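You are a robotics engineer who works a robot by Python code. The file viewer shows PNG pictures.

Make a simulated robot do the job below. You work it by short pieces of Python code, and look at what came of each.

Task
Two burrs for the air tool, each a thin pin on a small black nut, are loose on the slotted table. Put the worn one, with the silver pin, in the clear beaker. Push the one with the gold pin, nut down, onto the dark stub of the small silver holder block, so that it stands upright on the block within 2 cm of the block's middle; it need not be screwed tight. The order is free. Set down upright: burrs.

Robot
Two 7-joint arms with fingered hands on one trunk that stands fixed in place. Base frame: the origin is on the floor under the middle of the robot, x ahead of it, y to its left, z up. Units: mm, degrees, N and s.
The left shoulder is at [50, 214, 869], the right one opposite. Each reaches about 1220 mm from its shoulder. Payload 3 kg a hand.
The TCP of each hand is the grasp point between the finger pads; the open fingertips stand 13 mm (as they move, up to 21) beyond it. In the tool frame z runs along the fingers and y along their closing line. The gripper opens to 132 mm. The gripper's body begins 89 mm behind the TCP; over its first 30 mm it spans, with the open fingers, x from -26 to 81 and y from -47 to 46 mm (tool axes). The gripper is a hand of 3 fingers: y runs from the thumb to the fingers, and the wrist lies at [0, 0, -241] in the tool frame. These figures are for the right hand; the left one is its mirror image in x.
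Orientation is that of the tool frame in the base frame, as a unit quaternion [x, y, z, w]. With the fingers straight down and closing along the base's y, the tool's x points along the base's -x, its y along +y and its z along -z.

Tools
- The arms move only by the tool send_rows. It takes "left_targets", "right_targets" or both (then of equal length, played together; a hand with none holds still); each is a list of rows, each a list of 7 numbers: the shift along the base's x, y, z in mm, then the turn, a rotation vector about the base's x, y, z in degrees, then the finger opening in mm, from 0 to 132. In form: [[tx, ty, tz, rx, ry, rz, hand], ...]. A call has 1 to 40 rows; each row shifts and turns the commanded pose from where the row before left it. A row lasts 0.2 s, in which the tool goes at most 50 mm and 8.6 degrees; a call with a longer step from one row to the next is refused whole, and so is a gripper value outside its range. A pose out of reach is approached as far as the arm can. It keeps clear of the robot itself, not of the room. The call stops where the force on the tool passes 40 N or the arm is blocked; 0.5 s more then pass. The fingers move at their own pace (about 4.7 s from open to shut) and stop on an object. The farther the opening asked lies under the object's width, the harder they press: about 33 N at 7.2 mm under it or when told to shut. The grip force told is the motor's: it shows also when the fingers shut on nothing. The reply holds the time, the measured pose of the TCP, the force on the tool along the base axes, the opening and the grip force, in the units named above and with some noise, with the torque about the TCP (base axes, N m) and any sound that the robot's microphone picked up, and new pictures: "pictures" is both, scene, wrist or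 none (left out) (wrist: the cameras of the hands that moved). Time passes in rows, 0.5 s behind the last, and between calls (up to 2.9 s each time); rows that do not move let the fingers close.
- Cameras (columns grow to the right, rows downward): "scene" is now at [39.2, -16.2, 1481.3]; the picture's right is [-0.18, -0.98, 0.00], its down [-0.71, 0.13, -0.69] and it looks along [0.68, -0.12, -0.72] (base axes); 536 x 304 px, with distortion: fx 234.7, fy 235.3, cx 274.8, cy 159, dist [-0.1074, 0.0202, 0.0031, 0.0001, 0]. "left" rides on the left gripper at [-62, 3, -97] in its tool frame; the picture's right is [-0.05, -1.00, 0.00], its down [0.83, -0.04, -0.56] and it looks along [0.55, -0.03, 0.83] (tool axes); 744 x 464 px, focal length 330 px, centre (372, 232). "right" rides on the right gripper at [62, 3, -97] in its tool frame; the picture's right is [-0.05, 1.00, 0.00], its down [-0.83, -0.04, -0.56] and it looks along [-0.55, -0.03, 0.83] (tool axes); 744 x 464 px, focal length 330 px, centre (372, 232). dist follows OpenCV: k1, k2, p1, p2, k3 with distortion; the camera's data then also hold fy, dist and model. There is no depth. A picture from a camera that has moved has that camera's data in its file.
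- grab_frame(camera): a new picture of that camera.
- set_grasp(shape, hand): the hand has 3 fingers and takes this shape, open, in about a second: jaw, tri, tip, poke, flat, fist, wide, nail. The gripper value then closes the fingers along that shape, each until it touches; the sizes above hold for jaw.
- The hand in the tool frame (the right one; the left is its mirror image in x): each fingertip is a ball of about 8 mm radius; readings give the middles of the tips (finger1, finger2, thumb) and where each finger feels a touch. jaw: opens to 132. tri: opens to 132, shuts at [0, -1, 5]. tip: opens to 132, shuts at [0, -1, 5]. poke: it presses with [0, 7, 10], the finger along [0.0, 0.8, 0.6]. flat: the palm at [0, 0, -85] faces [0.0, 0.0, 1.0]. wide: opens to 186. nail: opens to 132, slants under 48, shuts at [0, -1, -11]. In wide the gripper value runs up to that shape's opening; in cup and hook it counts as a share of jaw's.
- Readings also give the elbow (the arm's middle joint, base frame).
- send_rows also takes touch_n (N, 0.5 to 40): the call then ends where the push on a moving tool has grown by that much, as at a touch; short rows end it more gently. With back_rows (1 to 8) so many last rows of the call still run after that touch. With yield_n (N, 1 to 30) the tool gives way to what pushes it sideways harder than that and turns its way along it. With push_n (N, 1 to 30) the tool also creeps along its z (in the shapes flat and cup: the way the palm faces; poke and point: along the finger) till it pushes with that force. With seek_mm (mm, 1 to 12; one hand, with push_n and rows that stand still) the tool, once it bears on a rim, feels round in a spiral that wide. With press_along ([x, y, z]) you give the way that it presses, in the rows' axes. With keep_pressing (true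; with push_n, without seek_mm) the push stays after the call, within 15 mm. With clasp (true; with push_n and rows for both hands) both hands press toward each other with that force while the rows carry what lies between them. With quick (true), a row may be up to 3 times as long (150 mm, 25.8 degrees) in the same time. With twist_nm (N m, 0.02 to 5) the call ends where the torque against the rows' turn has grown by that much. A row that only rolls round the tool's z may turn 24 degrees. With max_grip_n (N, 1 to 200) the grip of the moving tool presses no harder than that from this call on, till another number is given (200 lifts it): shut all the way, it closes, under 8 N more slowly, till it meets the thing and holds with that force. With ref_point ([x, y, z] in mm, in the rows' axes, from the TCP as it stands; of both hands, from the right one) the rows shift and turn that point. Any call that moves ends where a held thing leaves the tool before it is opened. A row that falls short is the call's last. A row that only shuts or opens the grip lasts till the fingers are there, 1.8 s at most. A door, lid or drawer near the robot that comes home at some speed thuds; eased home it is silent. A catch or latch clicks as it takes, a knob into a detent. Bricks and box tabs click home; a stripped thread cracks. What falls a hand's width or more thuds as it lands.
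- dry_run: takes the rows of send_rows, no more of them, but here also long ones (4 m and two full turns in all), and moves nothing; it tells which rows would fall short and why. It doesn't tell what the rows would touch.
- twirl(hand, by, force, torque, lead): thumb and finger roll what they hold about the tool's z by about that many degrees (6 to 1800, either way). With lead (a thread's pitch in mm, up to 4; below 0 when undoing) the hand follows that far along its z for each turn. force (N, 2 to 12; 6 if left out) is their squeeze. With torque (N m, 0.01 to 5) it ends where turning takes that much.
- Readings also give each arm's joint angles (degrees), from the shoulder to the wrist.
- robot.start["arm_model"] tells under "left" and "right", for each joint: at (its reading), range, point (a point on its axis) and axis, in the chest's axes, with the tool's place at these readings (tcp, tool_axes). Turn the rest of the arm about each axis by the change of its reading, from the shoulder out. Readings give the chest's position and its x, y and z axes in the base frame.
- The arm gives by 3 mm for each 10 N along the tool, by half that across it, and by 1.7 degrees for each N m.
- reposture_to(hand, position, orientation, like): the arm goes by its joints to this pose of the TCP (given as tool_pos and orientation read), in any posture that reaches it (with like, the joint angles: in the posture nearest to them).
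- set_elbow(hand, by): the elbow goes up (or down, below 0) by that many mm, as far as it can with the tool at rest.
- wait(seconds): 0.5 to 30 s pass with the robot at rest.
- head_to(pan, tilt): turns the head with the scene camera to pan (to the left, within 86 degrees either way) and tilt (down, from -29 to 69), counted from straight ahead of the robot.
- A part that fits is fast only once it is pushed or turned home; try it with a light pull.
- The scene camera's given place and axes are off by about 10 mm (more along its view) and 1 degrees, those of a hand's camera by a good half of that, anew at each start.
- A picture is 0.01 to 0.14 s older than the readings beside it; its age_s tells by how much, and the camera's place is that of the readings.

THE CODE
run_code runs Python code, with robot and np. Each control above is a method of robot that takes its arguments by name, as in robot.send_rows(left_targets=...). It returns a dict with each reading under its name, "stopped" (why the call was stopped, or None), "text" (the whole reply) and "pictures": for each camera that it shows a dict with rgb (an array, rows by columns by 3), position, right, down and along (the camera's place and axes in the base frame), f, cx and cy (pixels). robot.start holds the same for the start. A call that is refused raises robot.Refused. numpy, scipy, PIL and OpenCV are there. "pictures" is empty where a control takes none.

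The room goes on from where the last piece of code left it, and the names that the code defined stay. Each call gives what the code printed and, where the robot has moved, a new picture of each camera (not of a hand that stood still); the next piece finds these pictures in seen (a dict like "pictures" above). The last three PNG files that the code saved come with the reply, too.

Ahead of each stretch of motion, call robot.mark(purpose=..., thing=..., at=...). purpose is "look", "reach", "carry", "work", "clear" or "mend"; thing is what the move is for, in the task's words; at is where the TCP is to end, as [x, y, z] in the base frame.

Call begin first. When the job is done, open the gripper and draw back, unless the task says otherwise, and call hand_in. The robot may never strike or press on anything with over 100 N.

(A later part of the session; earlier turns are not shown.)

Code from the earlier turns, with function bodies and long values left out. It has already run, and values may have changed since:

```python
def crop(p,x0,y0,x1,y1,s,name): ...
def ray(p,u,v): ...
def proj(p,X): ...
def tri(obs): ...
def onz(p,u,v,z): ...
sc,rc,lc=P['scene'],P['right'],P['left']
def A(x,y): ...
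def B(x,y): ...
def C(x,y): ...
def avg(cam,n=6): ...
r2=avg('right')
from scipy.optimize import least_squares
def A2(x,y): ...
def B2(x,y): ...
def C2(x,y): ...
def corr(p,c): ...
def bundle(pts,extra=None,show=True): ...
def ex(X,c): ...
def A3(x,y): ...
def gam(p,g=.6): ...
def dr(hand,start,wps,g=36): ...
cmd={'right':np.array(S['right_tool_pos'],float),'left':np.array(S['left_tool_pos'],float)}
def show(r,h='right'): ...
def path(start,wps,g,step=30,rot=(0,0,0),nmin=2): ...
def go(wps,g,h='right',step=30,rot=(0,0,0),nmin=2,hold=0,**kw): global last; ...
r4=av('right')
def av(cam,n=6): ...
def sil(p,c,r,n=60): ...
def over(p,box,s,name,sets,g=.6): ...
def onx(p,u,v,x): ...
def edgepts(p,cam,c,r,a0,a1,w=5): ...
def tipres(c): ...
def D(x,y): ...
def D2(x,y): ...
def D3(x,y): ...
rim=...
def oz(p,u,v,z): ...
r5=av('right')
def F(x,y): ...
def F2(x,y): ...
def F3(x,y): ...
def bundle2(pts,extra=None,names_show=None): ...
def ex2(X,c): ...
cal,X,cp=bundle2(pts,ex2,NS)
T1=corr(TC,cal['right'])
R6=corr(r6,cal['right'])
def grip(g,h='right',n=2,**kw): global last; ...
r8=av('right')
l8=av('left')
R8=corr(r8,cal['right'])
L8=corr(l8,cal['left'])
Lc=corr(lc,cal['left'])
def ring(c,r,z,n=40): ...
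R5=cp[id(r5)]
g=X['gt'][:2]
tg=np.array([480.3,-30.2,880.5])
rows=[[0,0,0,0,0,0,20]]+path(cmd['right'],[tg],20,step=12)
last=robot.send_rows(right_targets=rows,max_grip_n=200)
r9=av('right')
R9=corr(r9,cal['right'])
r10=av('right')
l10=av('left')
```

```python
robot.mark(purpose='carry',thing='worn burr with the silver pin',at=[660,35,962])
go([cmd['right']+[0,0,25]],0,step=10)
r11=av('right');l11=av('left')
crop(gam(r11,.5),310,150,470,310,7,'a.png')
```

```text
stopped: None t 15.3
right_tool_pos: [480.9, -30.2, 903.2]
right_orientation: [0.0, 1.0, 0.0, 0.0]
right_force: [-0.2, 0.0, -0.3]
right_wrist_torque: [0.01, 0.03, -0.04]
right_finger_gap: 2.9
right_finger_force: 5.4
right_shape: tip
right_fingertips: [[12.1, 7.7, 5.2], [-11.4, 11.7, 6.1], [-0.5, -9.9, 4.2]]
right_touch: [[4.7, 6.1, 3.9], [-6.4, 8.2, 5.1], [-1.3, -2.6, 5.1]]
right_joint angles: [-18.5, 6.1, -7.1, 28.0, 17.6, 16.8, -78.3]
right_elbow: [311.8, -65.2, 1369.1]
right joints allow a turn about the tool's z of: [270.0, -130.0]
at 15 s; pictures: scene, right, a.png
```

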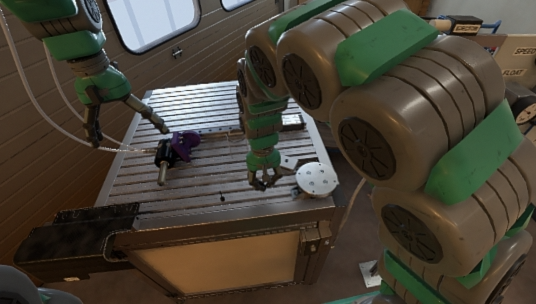

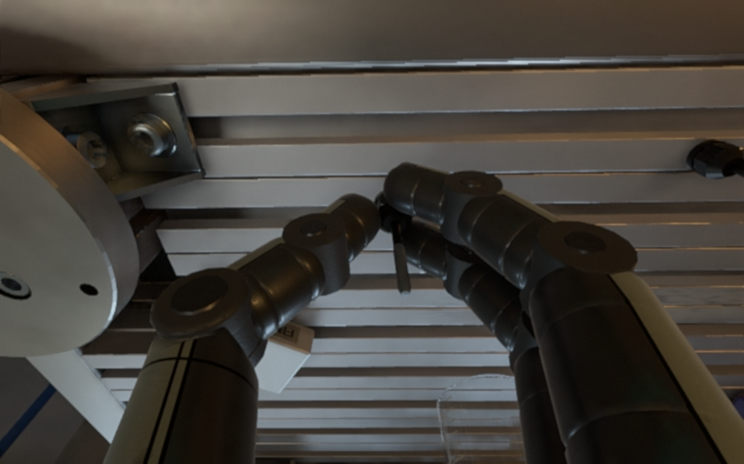

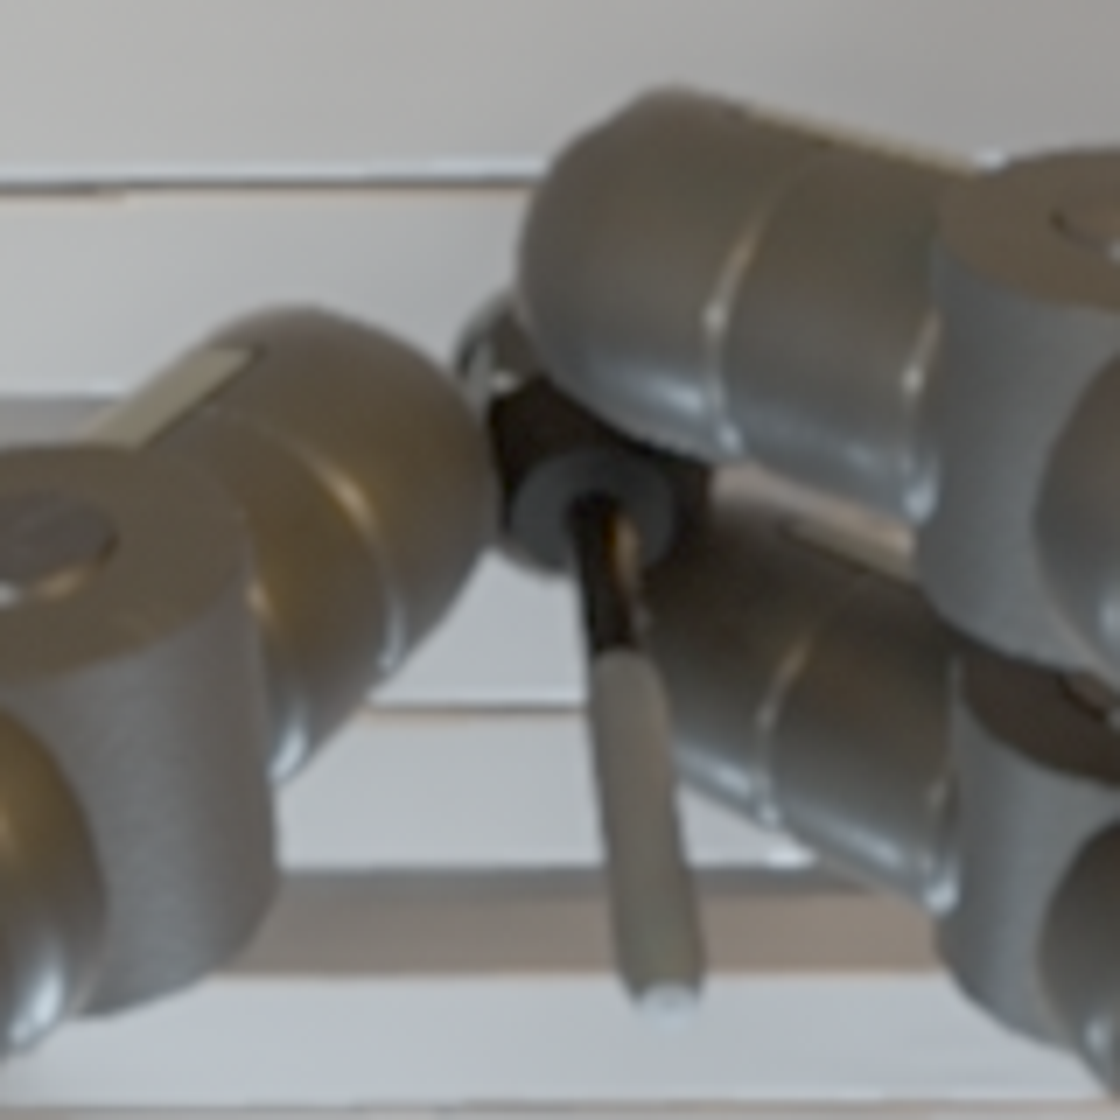

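```python
go([(520,-18,965),(600,12,1000),(650,29,1000)],0,step=28,hold=1)
r12=av('right');s12=av('scene')
R12=corr(r12,cal['right'])
over(r12,(180,40,600,340),3,'a.png',[[proj(R12,q) for q in ring([659,35],33.6,961)]],g=.7)
crop(gam(s12,.7),205,85,285,175,11,'b.png')
crop(gam(r12,.5),310,150,470,310,7,'c.png')
```

```text
stopped: None t 17.6
right_tool_pos: [648.6, 29.8, 1001.8]
right_orientation: [0.0, 1.0, -0.001, -0.001]
right_force: [0.0, -0.8, -0.2]
right_wrist_torque: [0.01, -0.03, 0.02]
right_finger_gap: 3.7
right_finger_force: 6.6
right_shape: tip
right_fingertips: [[12.1, 8.1, 4.6], [-11.8, 11.9, 5.1], [-0.2, -8.4, 3.6]]
right_touch: [[4.8, 6.3, 3.8], [-7.4, 8.1, 5.1], [-0.8, -2.7, 3.8]]
right_joint angles: [-10.2, 13.4, -8.2, 12.7, 12.4, 29.4, -69.4]
right_elbow: [420.6, -55.4, 1351.0]
right joints allow a turn about the tool's z of: [240.0, -100.0]
at 18 s; pictures: scene, right, a.png, b.png, c.png
```

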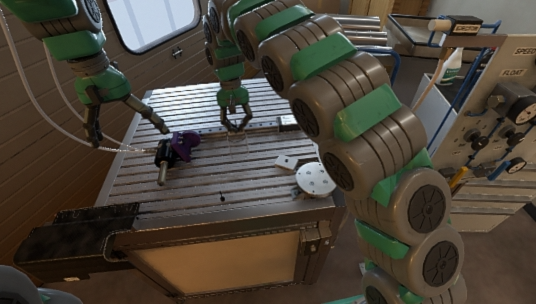

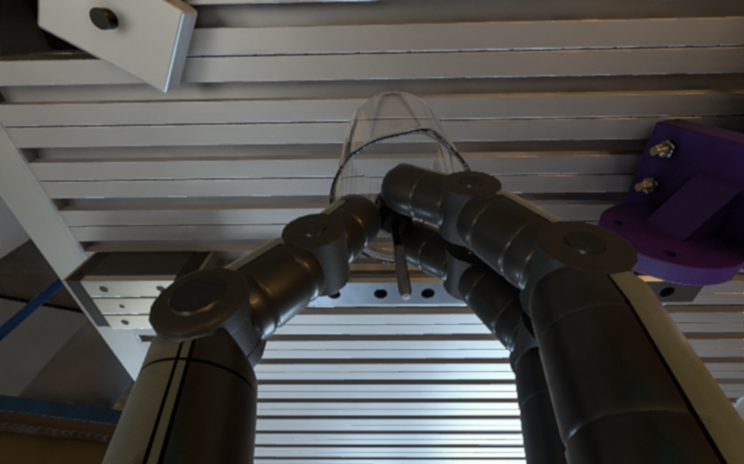

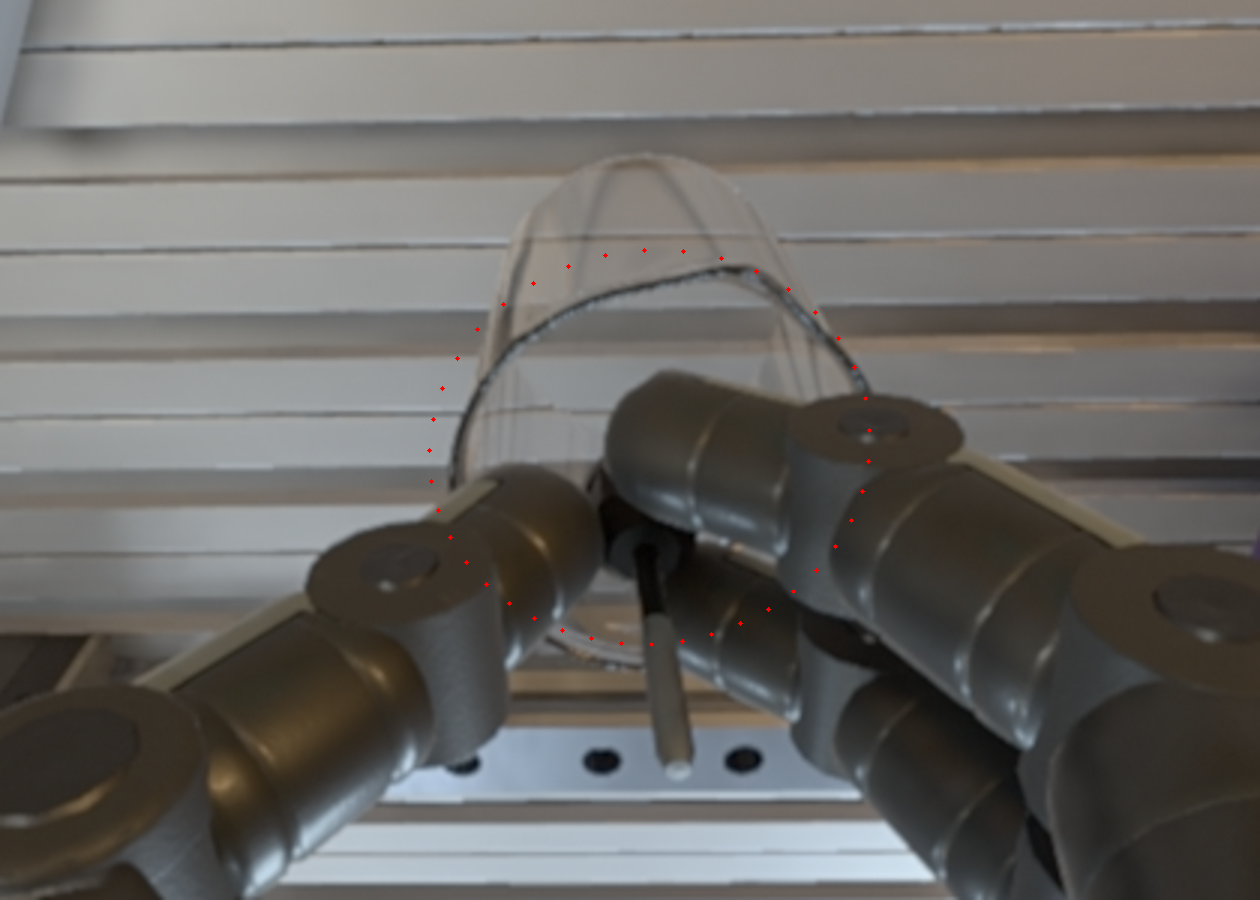

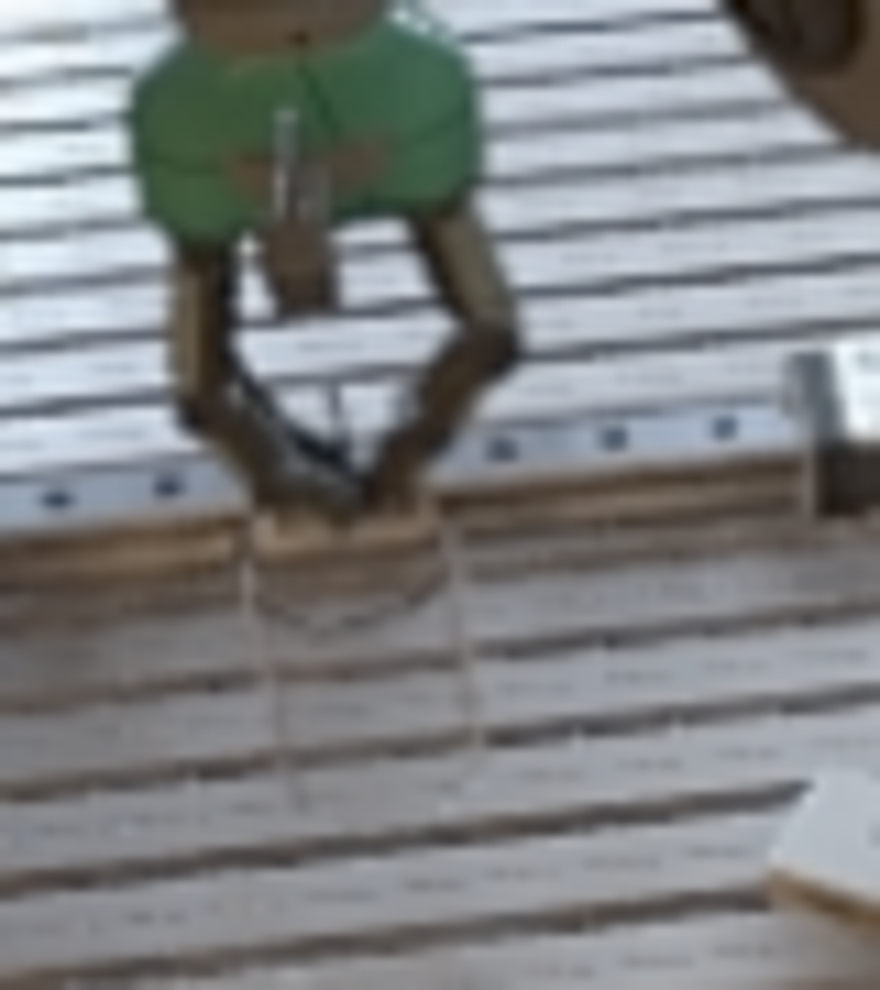

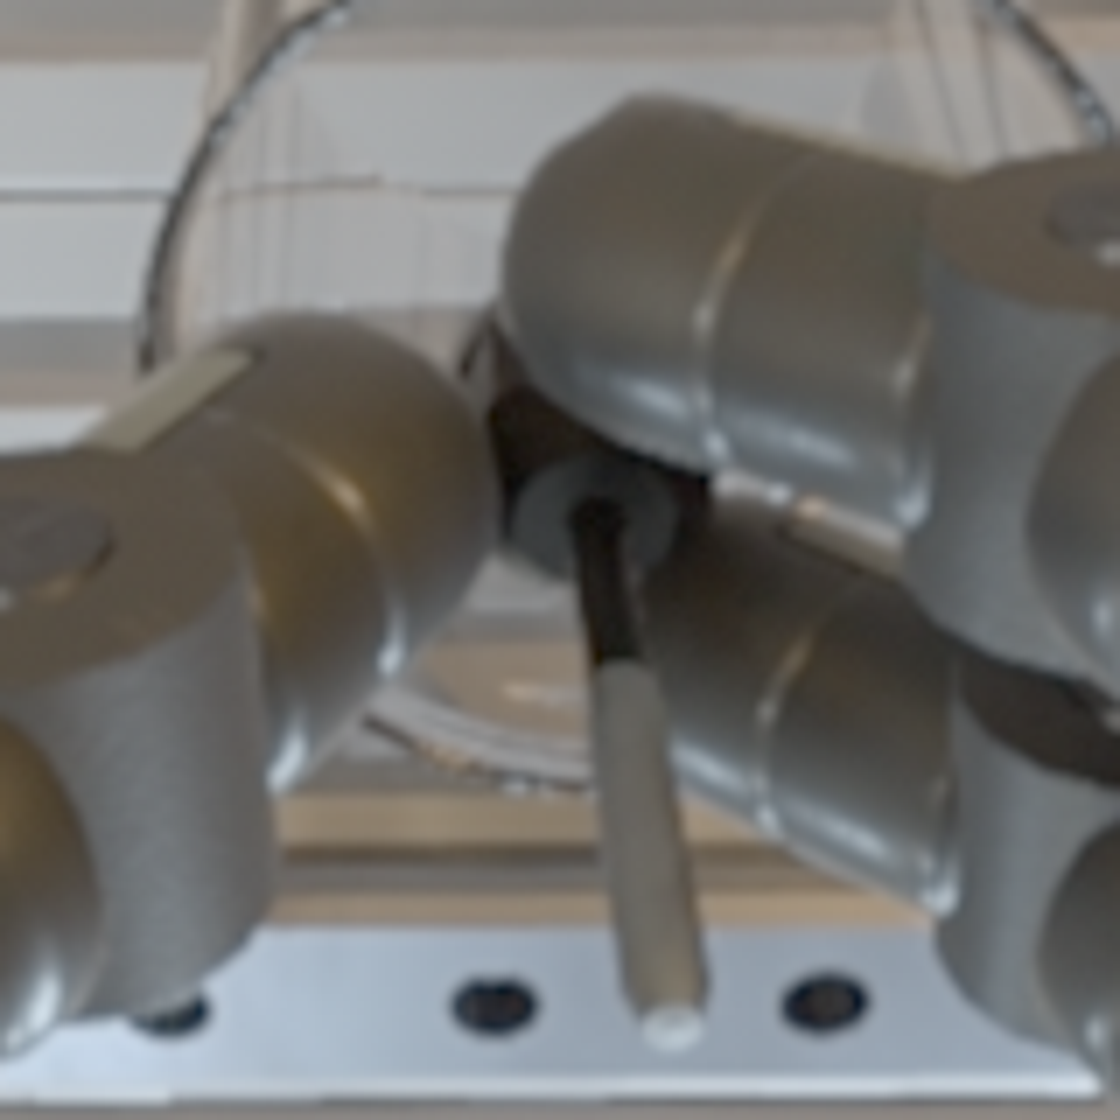

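```python
R4=cp[id(r4)]
rim=[(R4,o[1],o[2]) for o in rim]
rim12=[(R12,180+x/3-.5,40+y/3-.5) for x,y in [(455,480),(462,430),(483,385),(510,350),(550,320),(595,298),(866,385),(848,355)]]+[(R12,310+x/7-.5,150+y/7-.5) for x,y in [(375,725),(470,770),(580,792)]]
s=least_squares(lambda x:[(np.linalg.norm(oz(*o,x[2])[:2]-x[:2])-x[3]) for o in rim+rim12],[669,37,950,32]);print('rim',s.x.round(1),s.fun.round(1));BK=s.x
# lean in the grip
def lean(top,tip,ztop,L):
    a=oz(T1,*top,ztop);o,d=ray(T1,*tip)
    b=(o-a)@d;t=-b-np.sqrt(b*b-((o-a)@(o-a)-L*L));q=o+d*t
    v=(q-a)/L
    print('nut top',a.round(1),'pin tip',q.round(1),'lean deg (tool x,y)',np.degrees(np.arcsin(v[:2])).round(1));return a,v
def U(x,y):return (310+x/7-.5,150+y/7-.5)
crop(gam(r9,.5),310,150,470,310,7,'a.png')
for L in [32,33]:
  lean(U(558,510),U(587,975),1.7,L)
  lean(U(591,511),U(667,1005),-.8,L)
  lean(U(594,517),U(672,1026),-.8,L)
crop(gam(r12,.6),20,0,220,110,6,'b.png')
print('DIP/PIP',[onx(T1,u,v,x) for u,v,x in [(314.5,228,9.5),(198,295,11),(471,181.5,20.5),(585,241,22)]])
# outer backs of the fingers
print('thumb back',[onx(T1,180+u/3-.5,40+v/3-.5,x) for u,v,x in [(495,480,6),(440,515,6),(308,585,9.5),(300,598,7),(140,682,7)]])
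print('finger back',[onx(T1,180+u/3-.5,40+v/3-.5,x) for u,v,x in [(690,373,18),(790,402,18),(963,438,20.5),(970,452,19),(1140,542,19)]])
```

```text
rim [666.6  38.3 956.7  34.9] [-0.2 -0.2 -0.2  0.2  0.1 -0.1 -0.5  0.1  0.1  0.5 -0.2 -0.8 -0.5 -0.1
  0.1  0.3  0.2  0.3 -0.   0.3 -0.2  0.4  0.5]
nut top [0.  2.4 1.7] pin tip [ -1.2   2.4 -30.3] lean deg (tool x,y) [-2.2 -0.1]
nut top [ 1.5  4.  -0.8] pin tip [ -0.6   5.3 -32.7] lean deg (tool x,y) [-3.7  2.3]
nut top [ 1.1  4.1 -0.8] pin tip [ -1.8   5.5 -32.6] lean deg (tool x,y) [-5.2  2.4]
nut top [0.  2.4 1.7] pin tip [ -0.2   2.3 -31.3] lean deg (tool x,y) [-0.5 -0.2]
nut top [ 1.5  4.  -0.8] pin tip [  0.5   5.2 -33.8] lean deg (tool x,y) [-1.8  2.1]
nut top [ 1.1  4.1 -0.8] pin tip [ -0.7   5.4 -33.7] lean deg (tool x,y) [-3.1  2.2]
DIP/PIP [array([  9.5, -20.1, -14.5]), array([ 11. , -42.3, -42.6]), array([ 20.5,  25.7, -10.9]), array([ 22. ,  40.2, -43. ])]
thumb back [array([  6. , -13.3,   9.1]), array([  6. , -19. ,   1.3]), array([  9.5, -29.2, -17.2]), array([  7. , -30.9, -15.7]), array([  7. , -42.6, -28. ])]
finger back [array([18. , 10.2, 10.1]), array([18. , 19.9,  0.9]), array([ 20.5,  32.9, -14.2]), array([ 19. ,  33.8, -14.2]), array([ 19. ,  41.7, -30.5])]
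at 18 s; pictures: a.png, b.png
```

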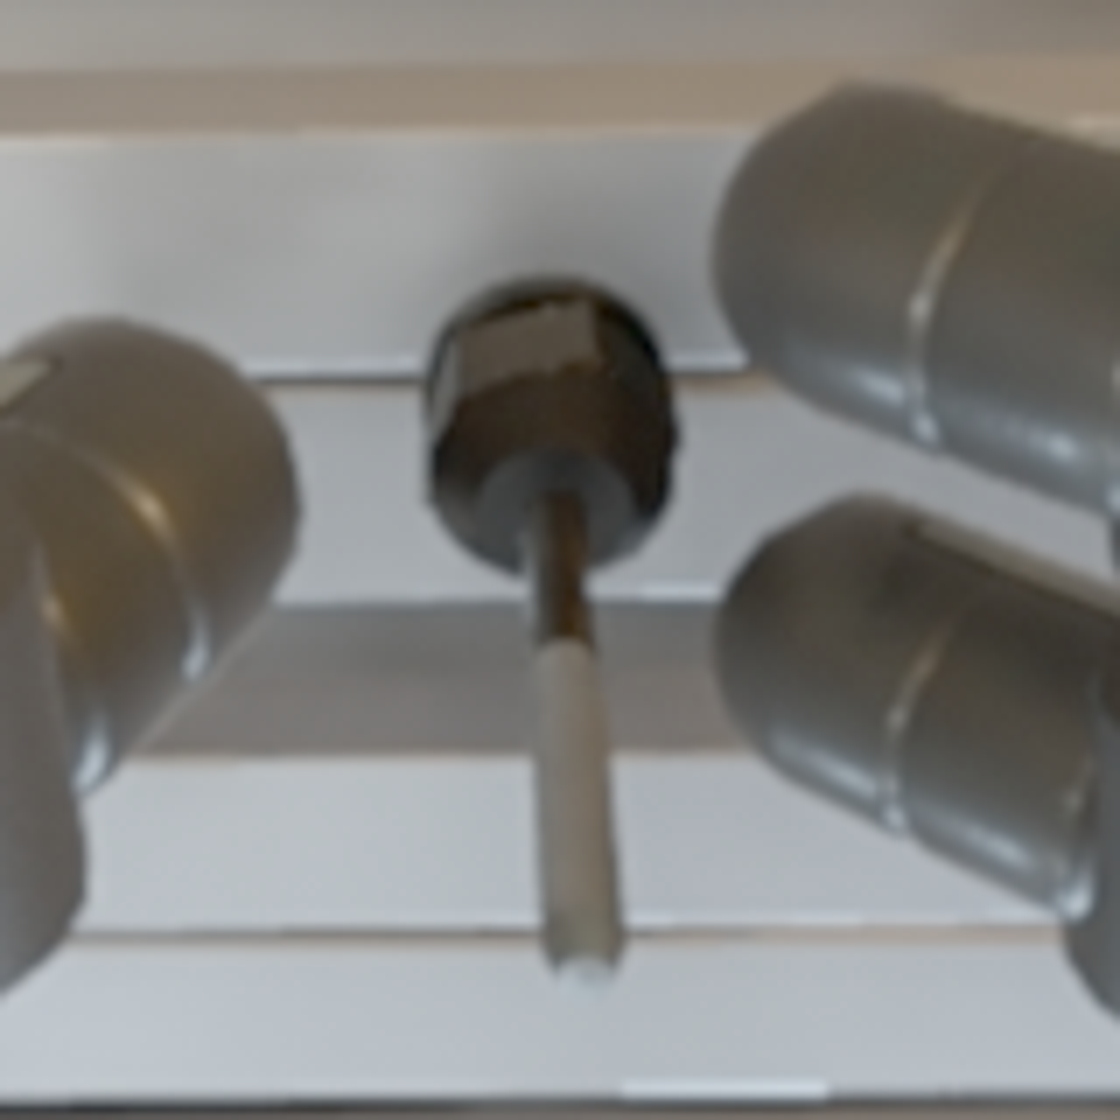

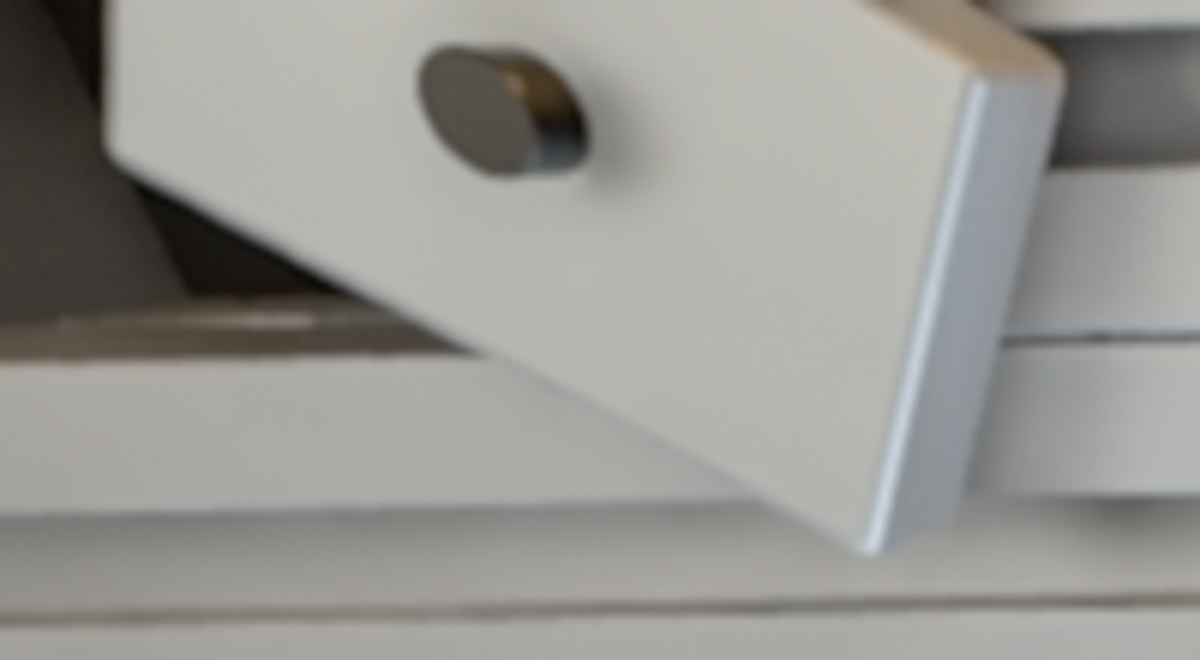

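```python
robot.mark(purpose='carry',thing='worn burr with the silver pin',at=[666,33.5,955.5])
go([(664,33,980),(666.5,33.6,955)],0,step=12,rot=(2.3,-2.7,0),hold=1,touch_n=2.5)
r13=av('right');R13=corr(r13,cal['right'])
over(r13,(180,60,600,360),3,'a.png',[[proj(R13,q) for q in ring(BK[:2],BK[3],BK[2])]],g=.7)
crop(gam(r13,.5),310,150,470,310,7,'c.png')
```

```text
stopped: None t 20.1
right_tool_pos: [665.1, 33.5, 954.9]
right_orientation: [0.001, 1.0, 0.02, 0.023]
right_force: [-0.4, 0.0, 0.5]
right_wrist_torque: [-0.01, 0.01, 0.0]
right_finger_gap: 3.5
right_finger_force: 6.6
right_shape: tip
right_fingertips: [[12.1, 8.1, 4.6], [-11.8, 11.9, 5.1], [-0.2, -8.4, 3.6]]
right_touch: [[5.1, 6.8, 3.4], [-6.2, 8.1, 4.8], [-1.0, -3.3, 3.6]]
right_joint angles: [-10.9, 13.7, -7.8, 14.6, 13.3, 25.4, -71.1]
right_elbow: [429.9, -57.2, 1333.6]
right joints allow a turn about the tool's z of: [240.0, -100.0]
at 20 s; pictures: scene, right, a.png, c.png
```

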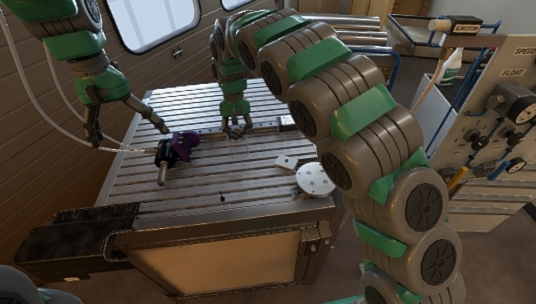

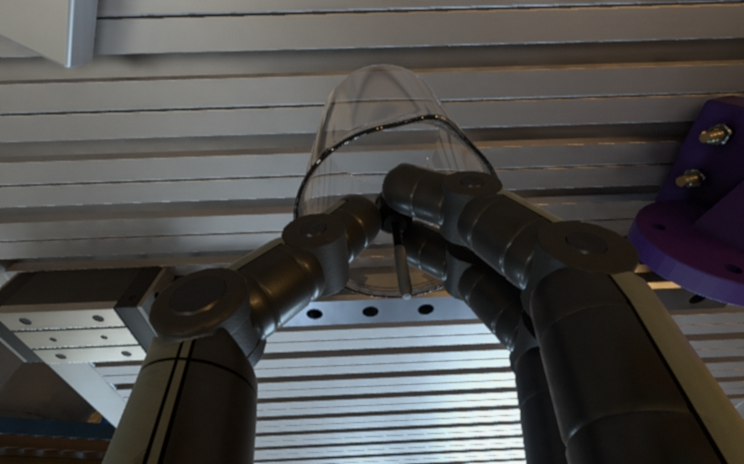

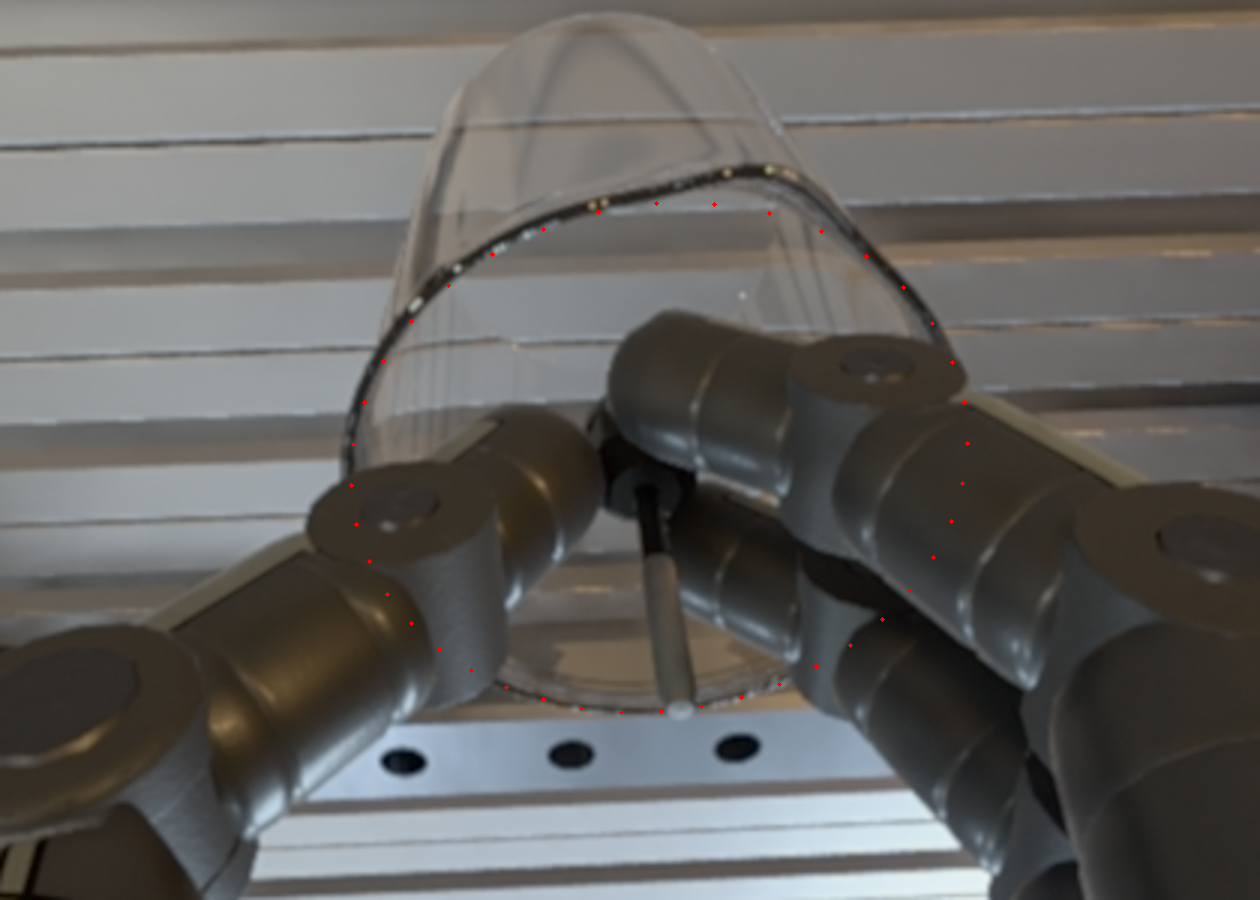

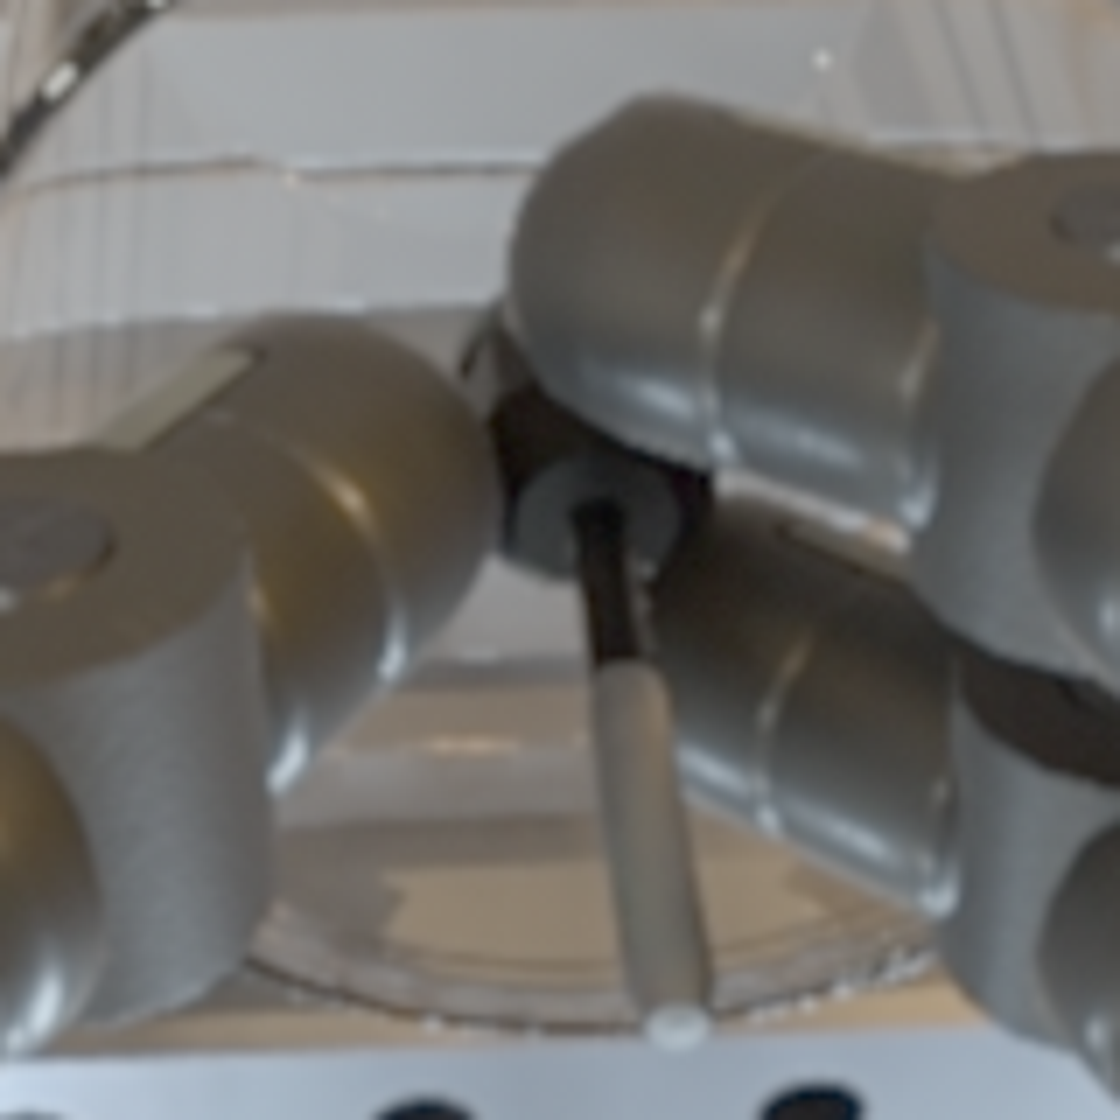

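```python
robot.mark(purpose='clear',thing='worn burr with the silver pin',at=[666,33.5,955])
grip(10,n=2)
r14=av('right');s14=av('scene')
crop(gam(r14,.6),280,50,520,310,4,'a.png')
crop(gam(s14,.7),205,95,285,175,12,'b.png')
```

```text
stopped: None t 21.4
right_tool_pos: [664.9, 33.3, 954.8]
right_orientation: [0.001, 1.0, 0.02, 0.023]
right_force: [-0.1, 0.0, 0.2]
right_mean force: [-0.09, -0.03, -0.11]
right_wrist_torque: [0.01, 0.01, -0.03]
right_finger_gap: 8.5
right_finger_force: 0.0
right_shape: tip
right_fingertips: [[11.6, 11.3, 5.5], [-11.7, 13.0, 5.2], [0.5, -13.8, 5.2]]
right_touch: [-, -, [1.3, -27.4, -1.0]]
right_joint angles: [-10.9, 13.7, -7.8, 14.6, 13.3, 25.4, -71.1]
right_elbow: [430.1, -54.9, 1332.3]
right joints allow a turn about the tool's z of: [240.0, -100.0]
at 21 s; pictures: scene, right, a.png, b.png
```

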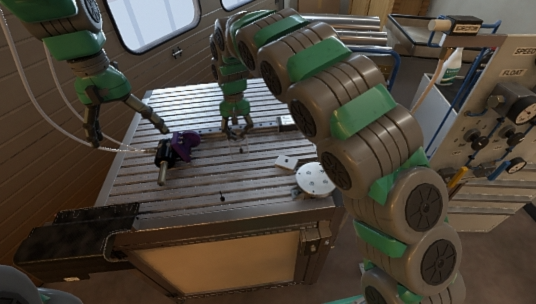

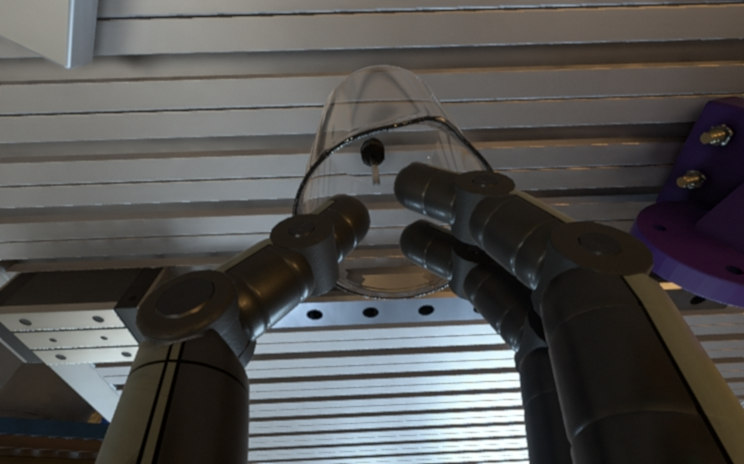

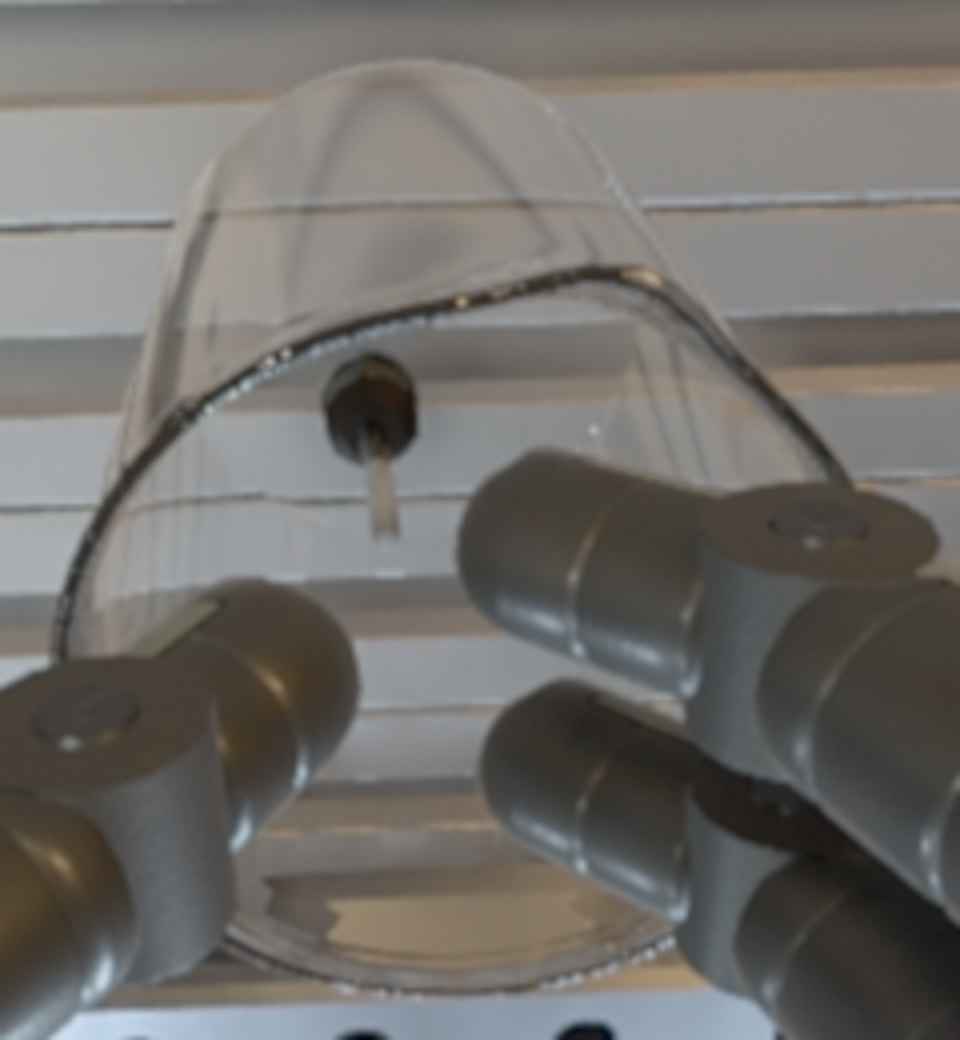

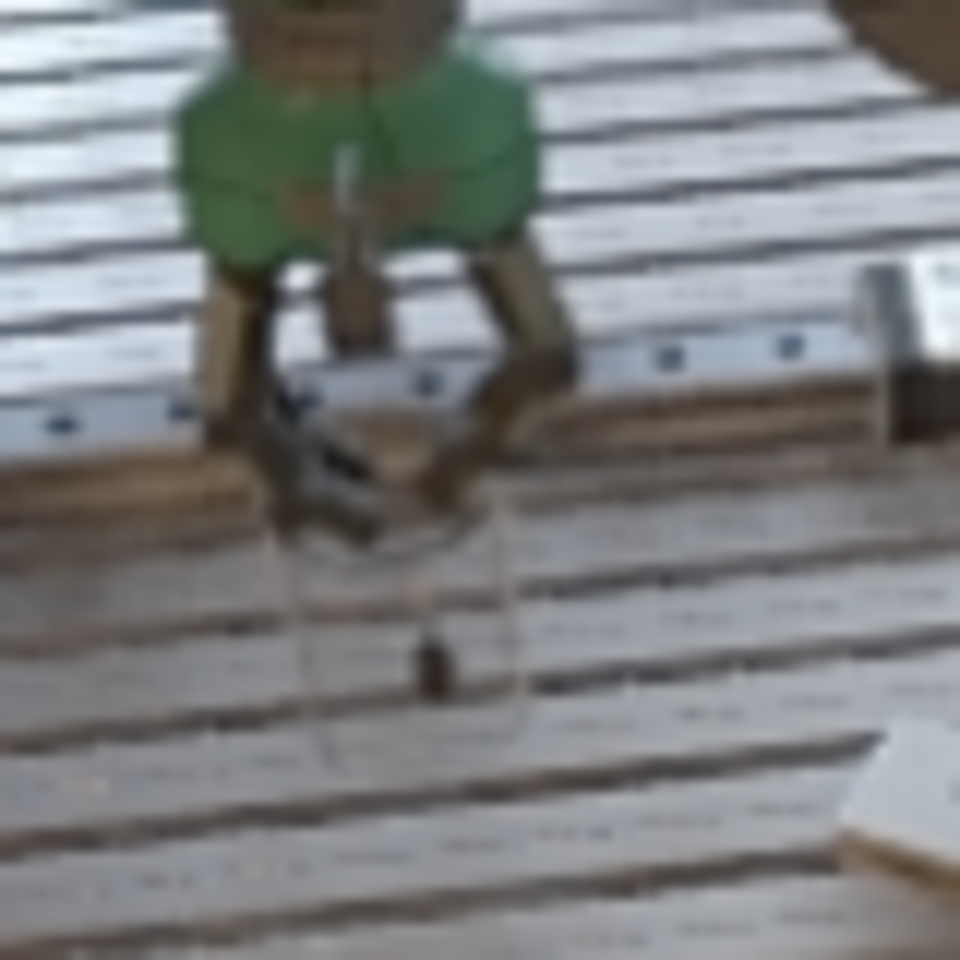

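```python
p0=cmd['right'].copy()
rows=[[0,0,4,0,0,0,10],[0,0,10,0,0,0,10]]
tg=np.array([480.3,100.3,932])
rows2=path(p0+[0,0,14],[(652,38,992),(570,72,980),(492,98,948),tg],20,step=28,rot=(-2.3,2.7,0))
print(robot.dry_run(right_targets=rows+rows2+[[0,0,-54,0,0,0,20]])['text'])
robot.mark(purpose='reach',thing='burr with the gold pin',at=[480,100,878])
last=robot.send_rows(right_targets=rows+rows2,max_grip_n=200);show(last);cmd['right']=tg
r15=av('right');R15=corr(r15,cal['right'])
over(r15,(310,100,470,260),7,'a.png',[[proj(R15,[477.2,104,z]) for z in [865,870.2,879,912]]])
```

```text
every row is in reach
right fingertips at the last pose, as now bent (base frame): [[468.0, 112.0, 873.0], [492.0, 113.0, 872.0], [480.0, 86.0, 874.0]]
stopped: None t 24.4
right_tool_pos: [481.1, 100.7, 932.8]
right_orientation: [0.0, 1.0, 0.001, 0.001]
right_force: [-0.7, -1.0, 0.5]
right_wrist_torque: [0.0, 0.01, -0.02]
right_finger_gap: 18.6
right_finger_force: 0.1
right_shape: tip
right_fingertips: [[11.7, 18.2, 4.8], [-11.1, 16.5, 5.3], [-0.3, -18.7, 4.9]]
right_joint angles: [-25.0, 7.9, -12.1, 23.2, 24.7, 21.2, -66.1]
right_elbow: [290.2, 17.5, 1363.3]
right joints allow a turn about the tool's z of: [250.0, -130.0]
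at 24 s; pictures: scene, right, a.png
```

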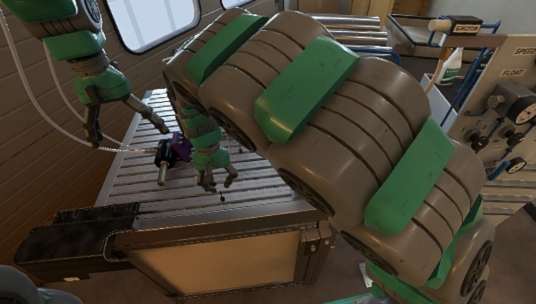

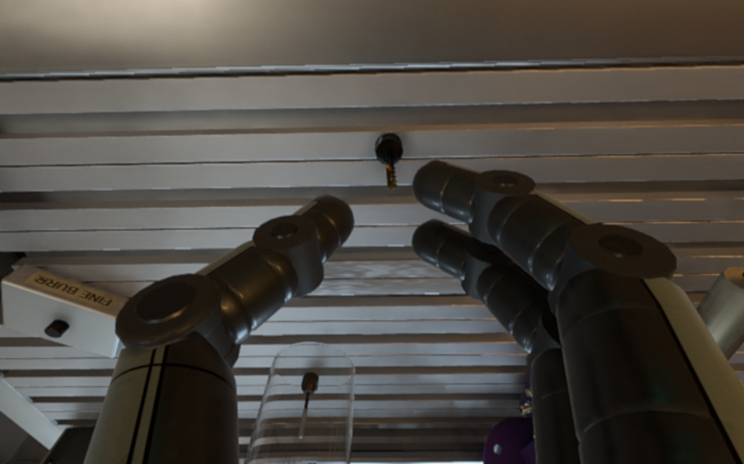

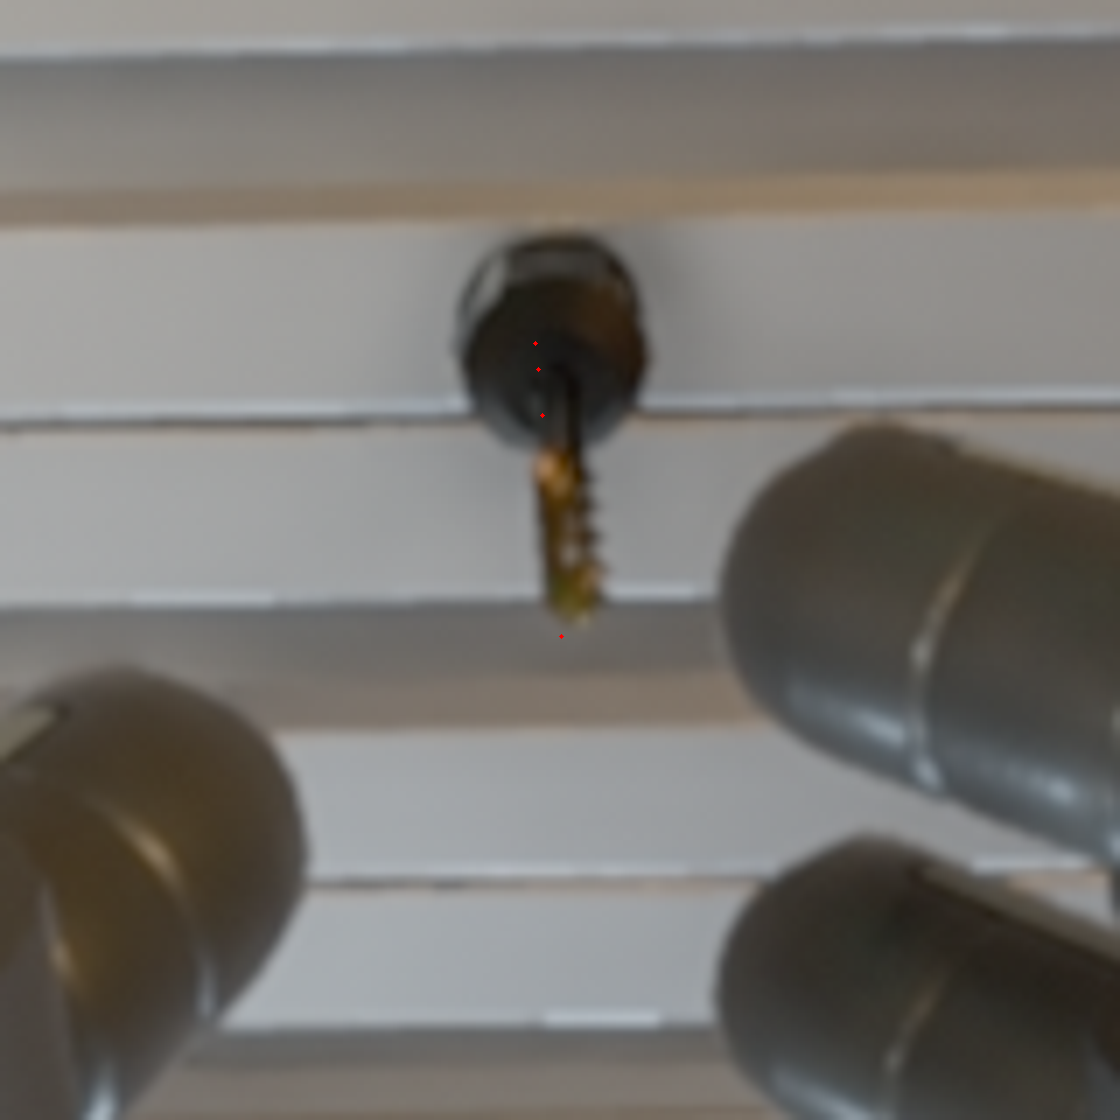

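```python
print(onz(R15,310+553/7-.5,100+342/7-.5,870.2),onz(R15,310+576/7-.5,100+597/7-.5,911.5))
go([(478.2,100.8,905),(478.2,100.8,881)],20,step=14,hold=1)
r16=av('right');R16=corr(r16,cal['right'])
over(r16,(310,150,470,310),7,'a.png',[[proj(R16,[476,104.8,z]) for z in [865,870.2,879,912]]],g=.5)
```

```text
[475.2 105.1 870.2] [475.  104.9 911.5]
stopped: None t 25.9
right_tool_pos: [476.7, 100.9, 880.7]
right_orientation: [0.0, 1.0, 0.001, 0.001]
right_force: [0.0, 0.5, -0.2]
right_wrist_torque: [0.01, -0.02, -0.01]
right_finger_gap: 18.6
right_finger_force: 0.1
right_shape: tip
right_fingertips: [[11.7, 18.2, 4.8], [-11.1, 16.5, 5.3], [-0.3, -18.7, 4.9]]
right_joint angles: [-27.0, 9.1, -11.5, 24.6, 25.0, 18.3, -67.0]
right_elbow: [306.4, 26.8, 1337.1]
right joints allow a turn about the tool's z of: [250.0, -140.0]
at 26 s; pictures: scene, right, a.png
```

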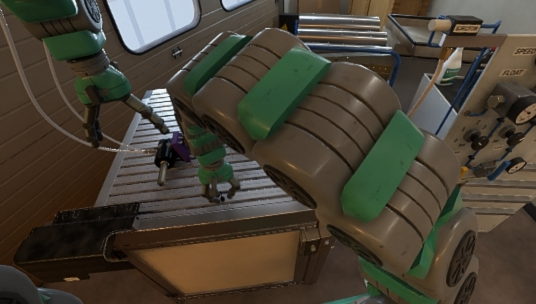

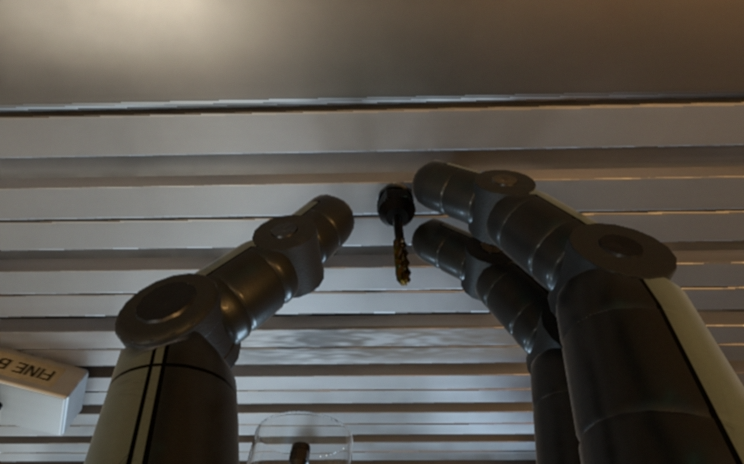

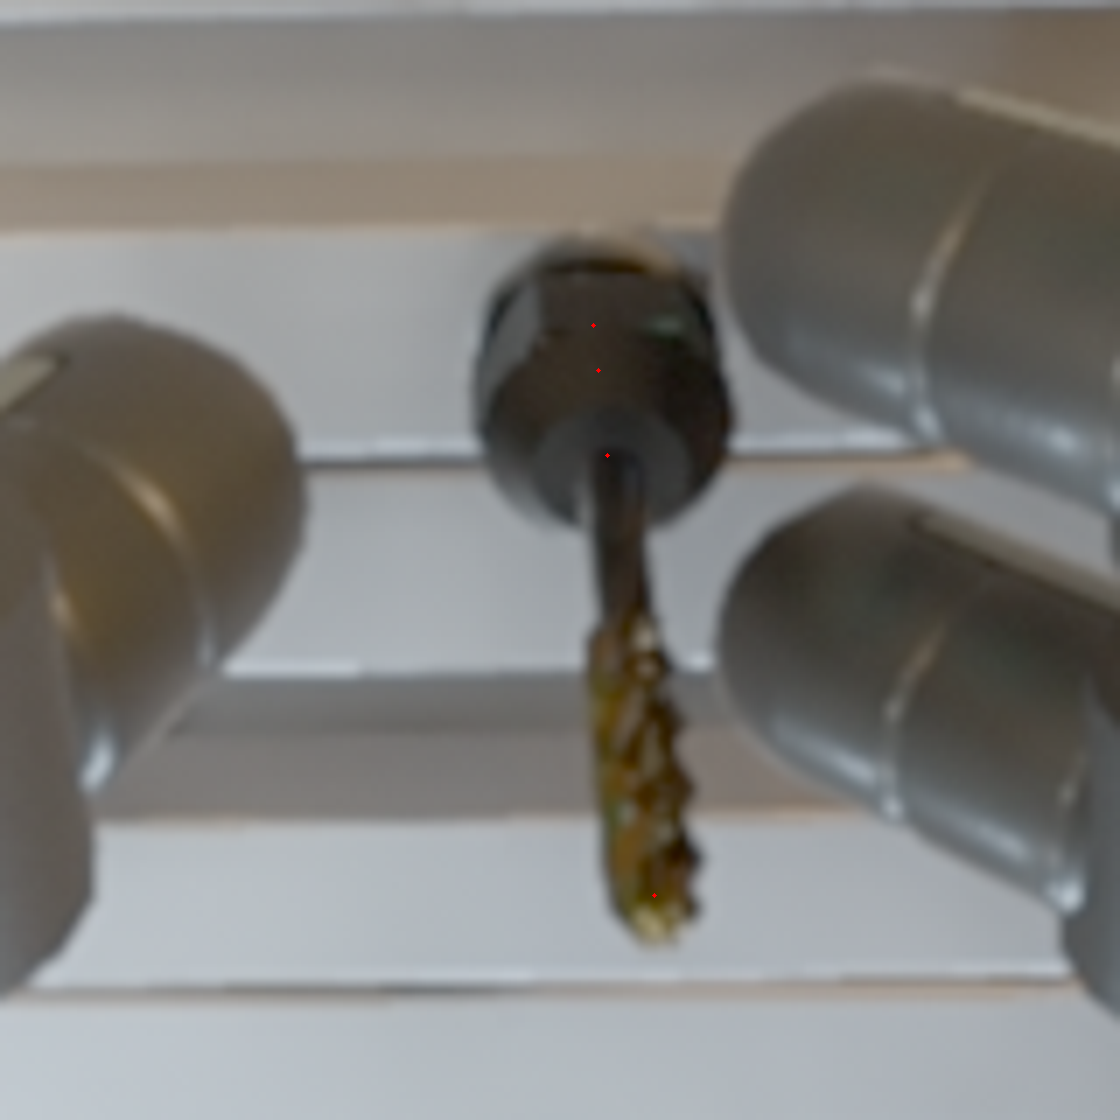

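```python
lean(U(613,465),U(657,918),1.7,33.3)
print(cmd['right'],r16['position']-np.array([-62.3,3.3,97.5]),r9['position']-np.array([-62.3,3.3,97.5]),r10['position']-np.array([-62.3,3.3,97.5]))
```

```text
nut top [2.5 5.2 1.7] pin tip [  2.9   5.  -31.6] lean deg (tool x,y) [ 0.5 -0.4]
[478.2 100.8 881. ] [477.9  99.7 882.7] [479.4 -30.9 881.7] [480.5 -31.1 877.7]
at 26 s; pictures: none, as the robot has not moved
```

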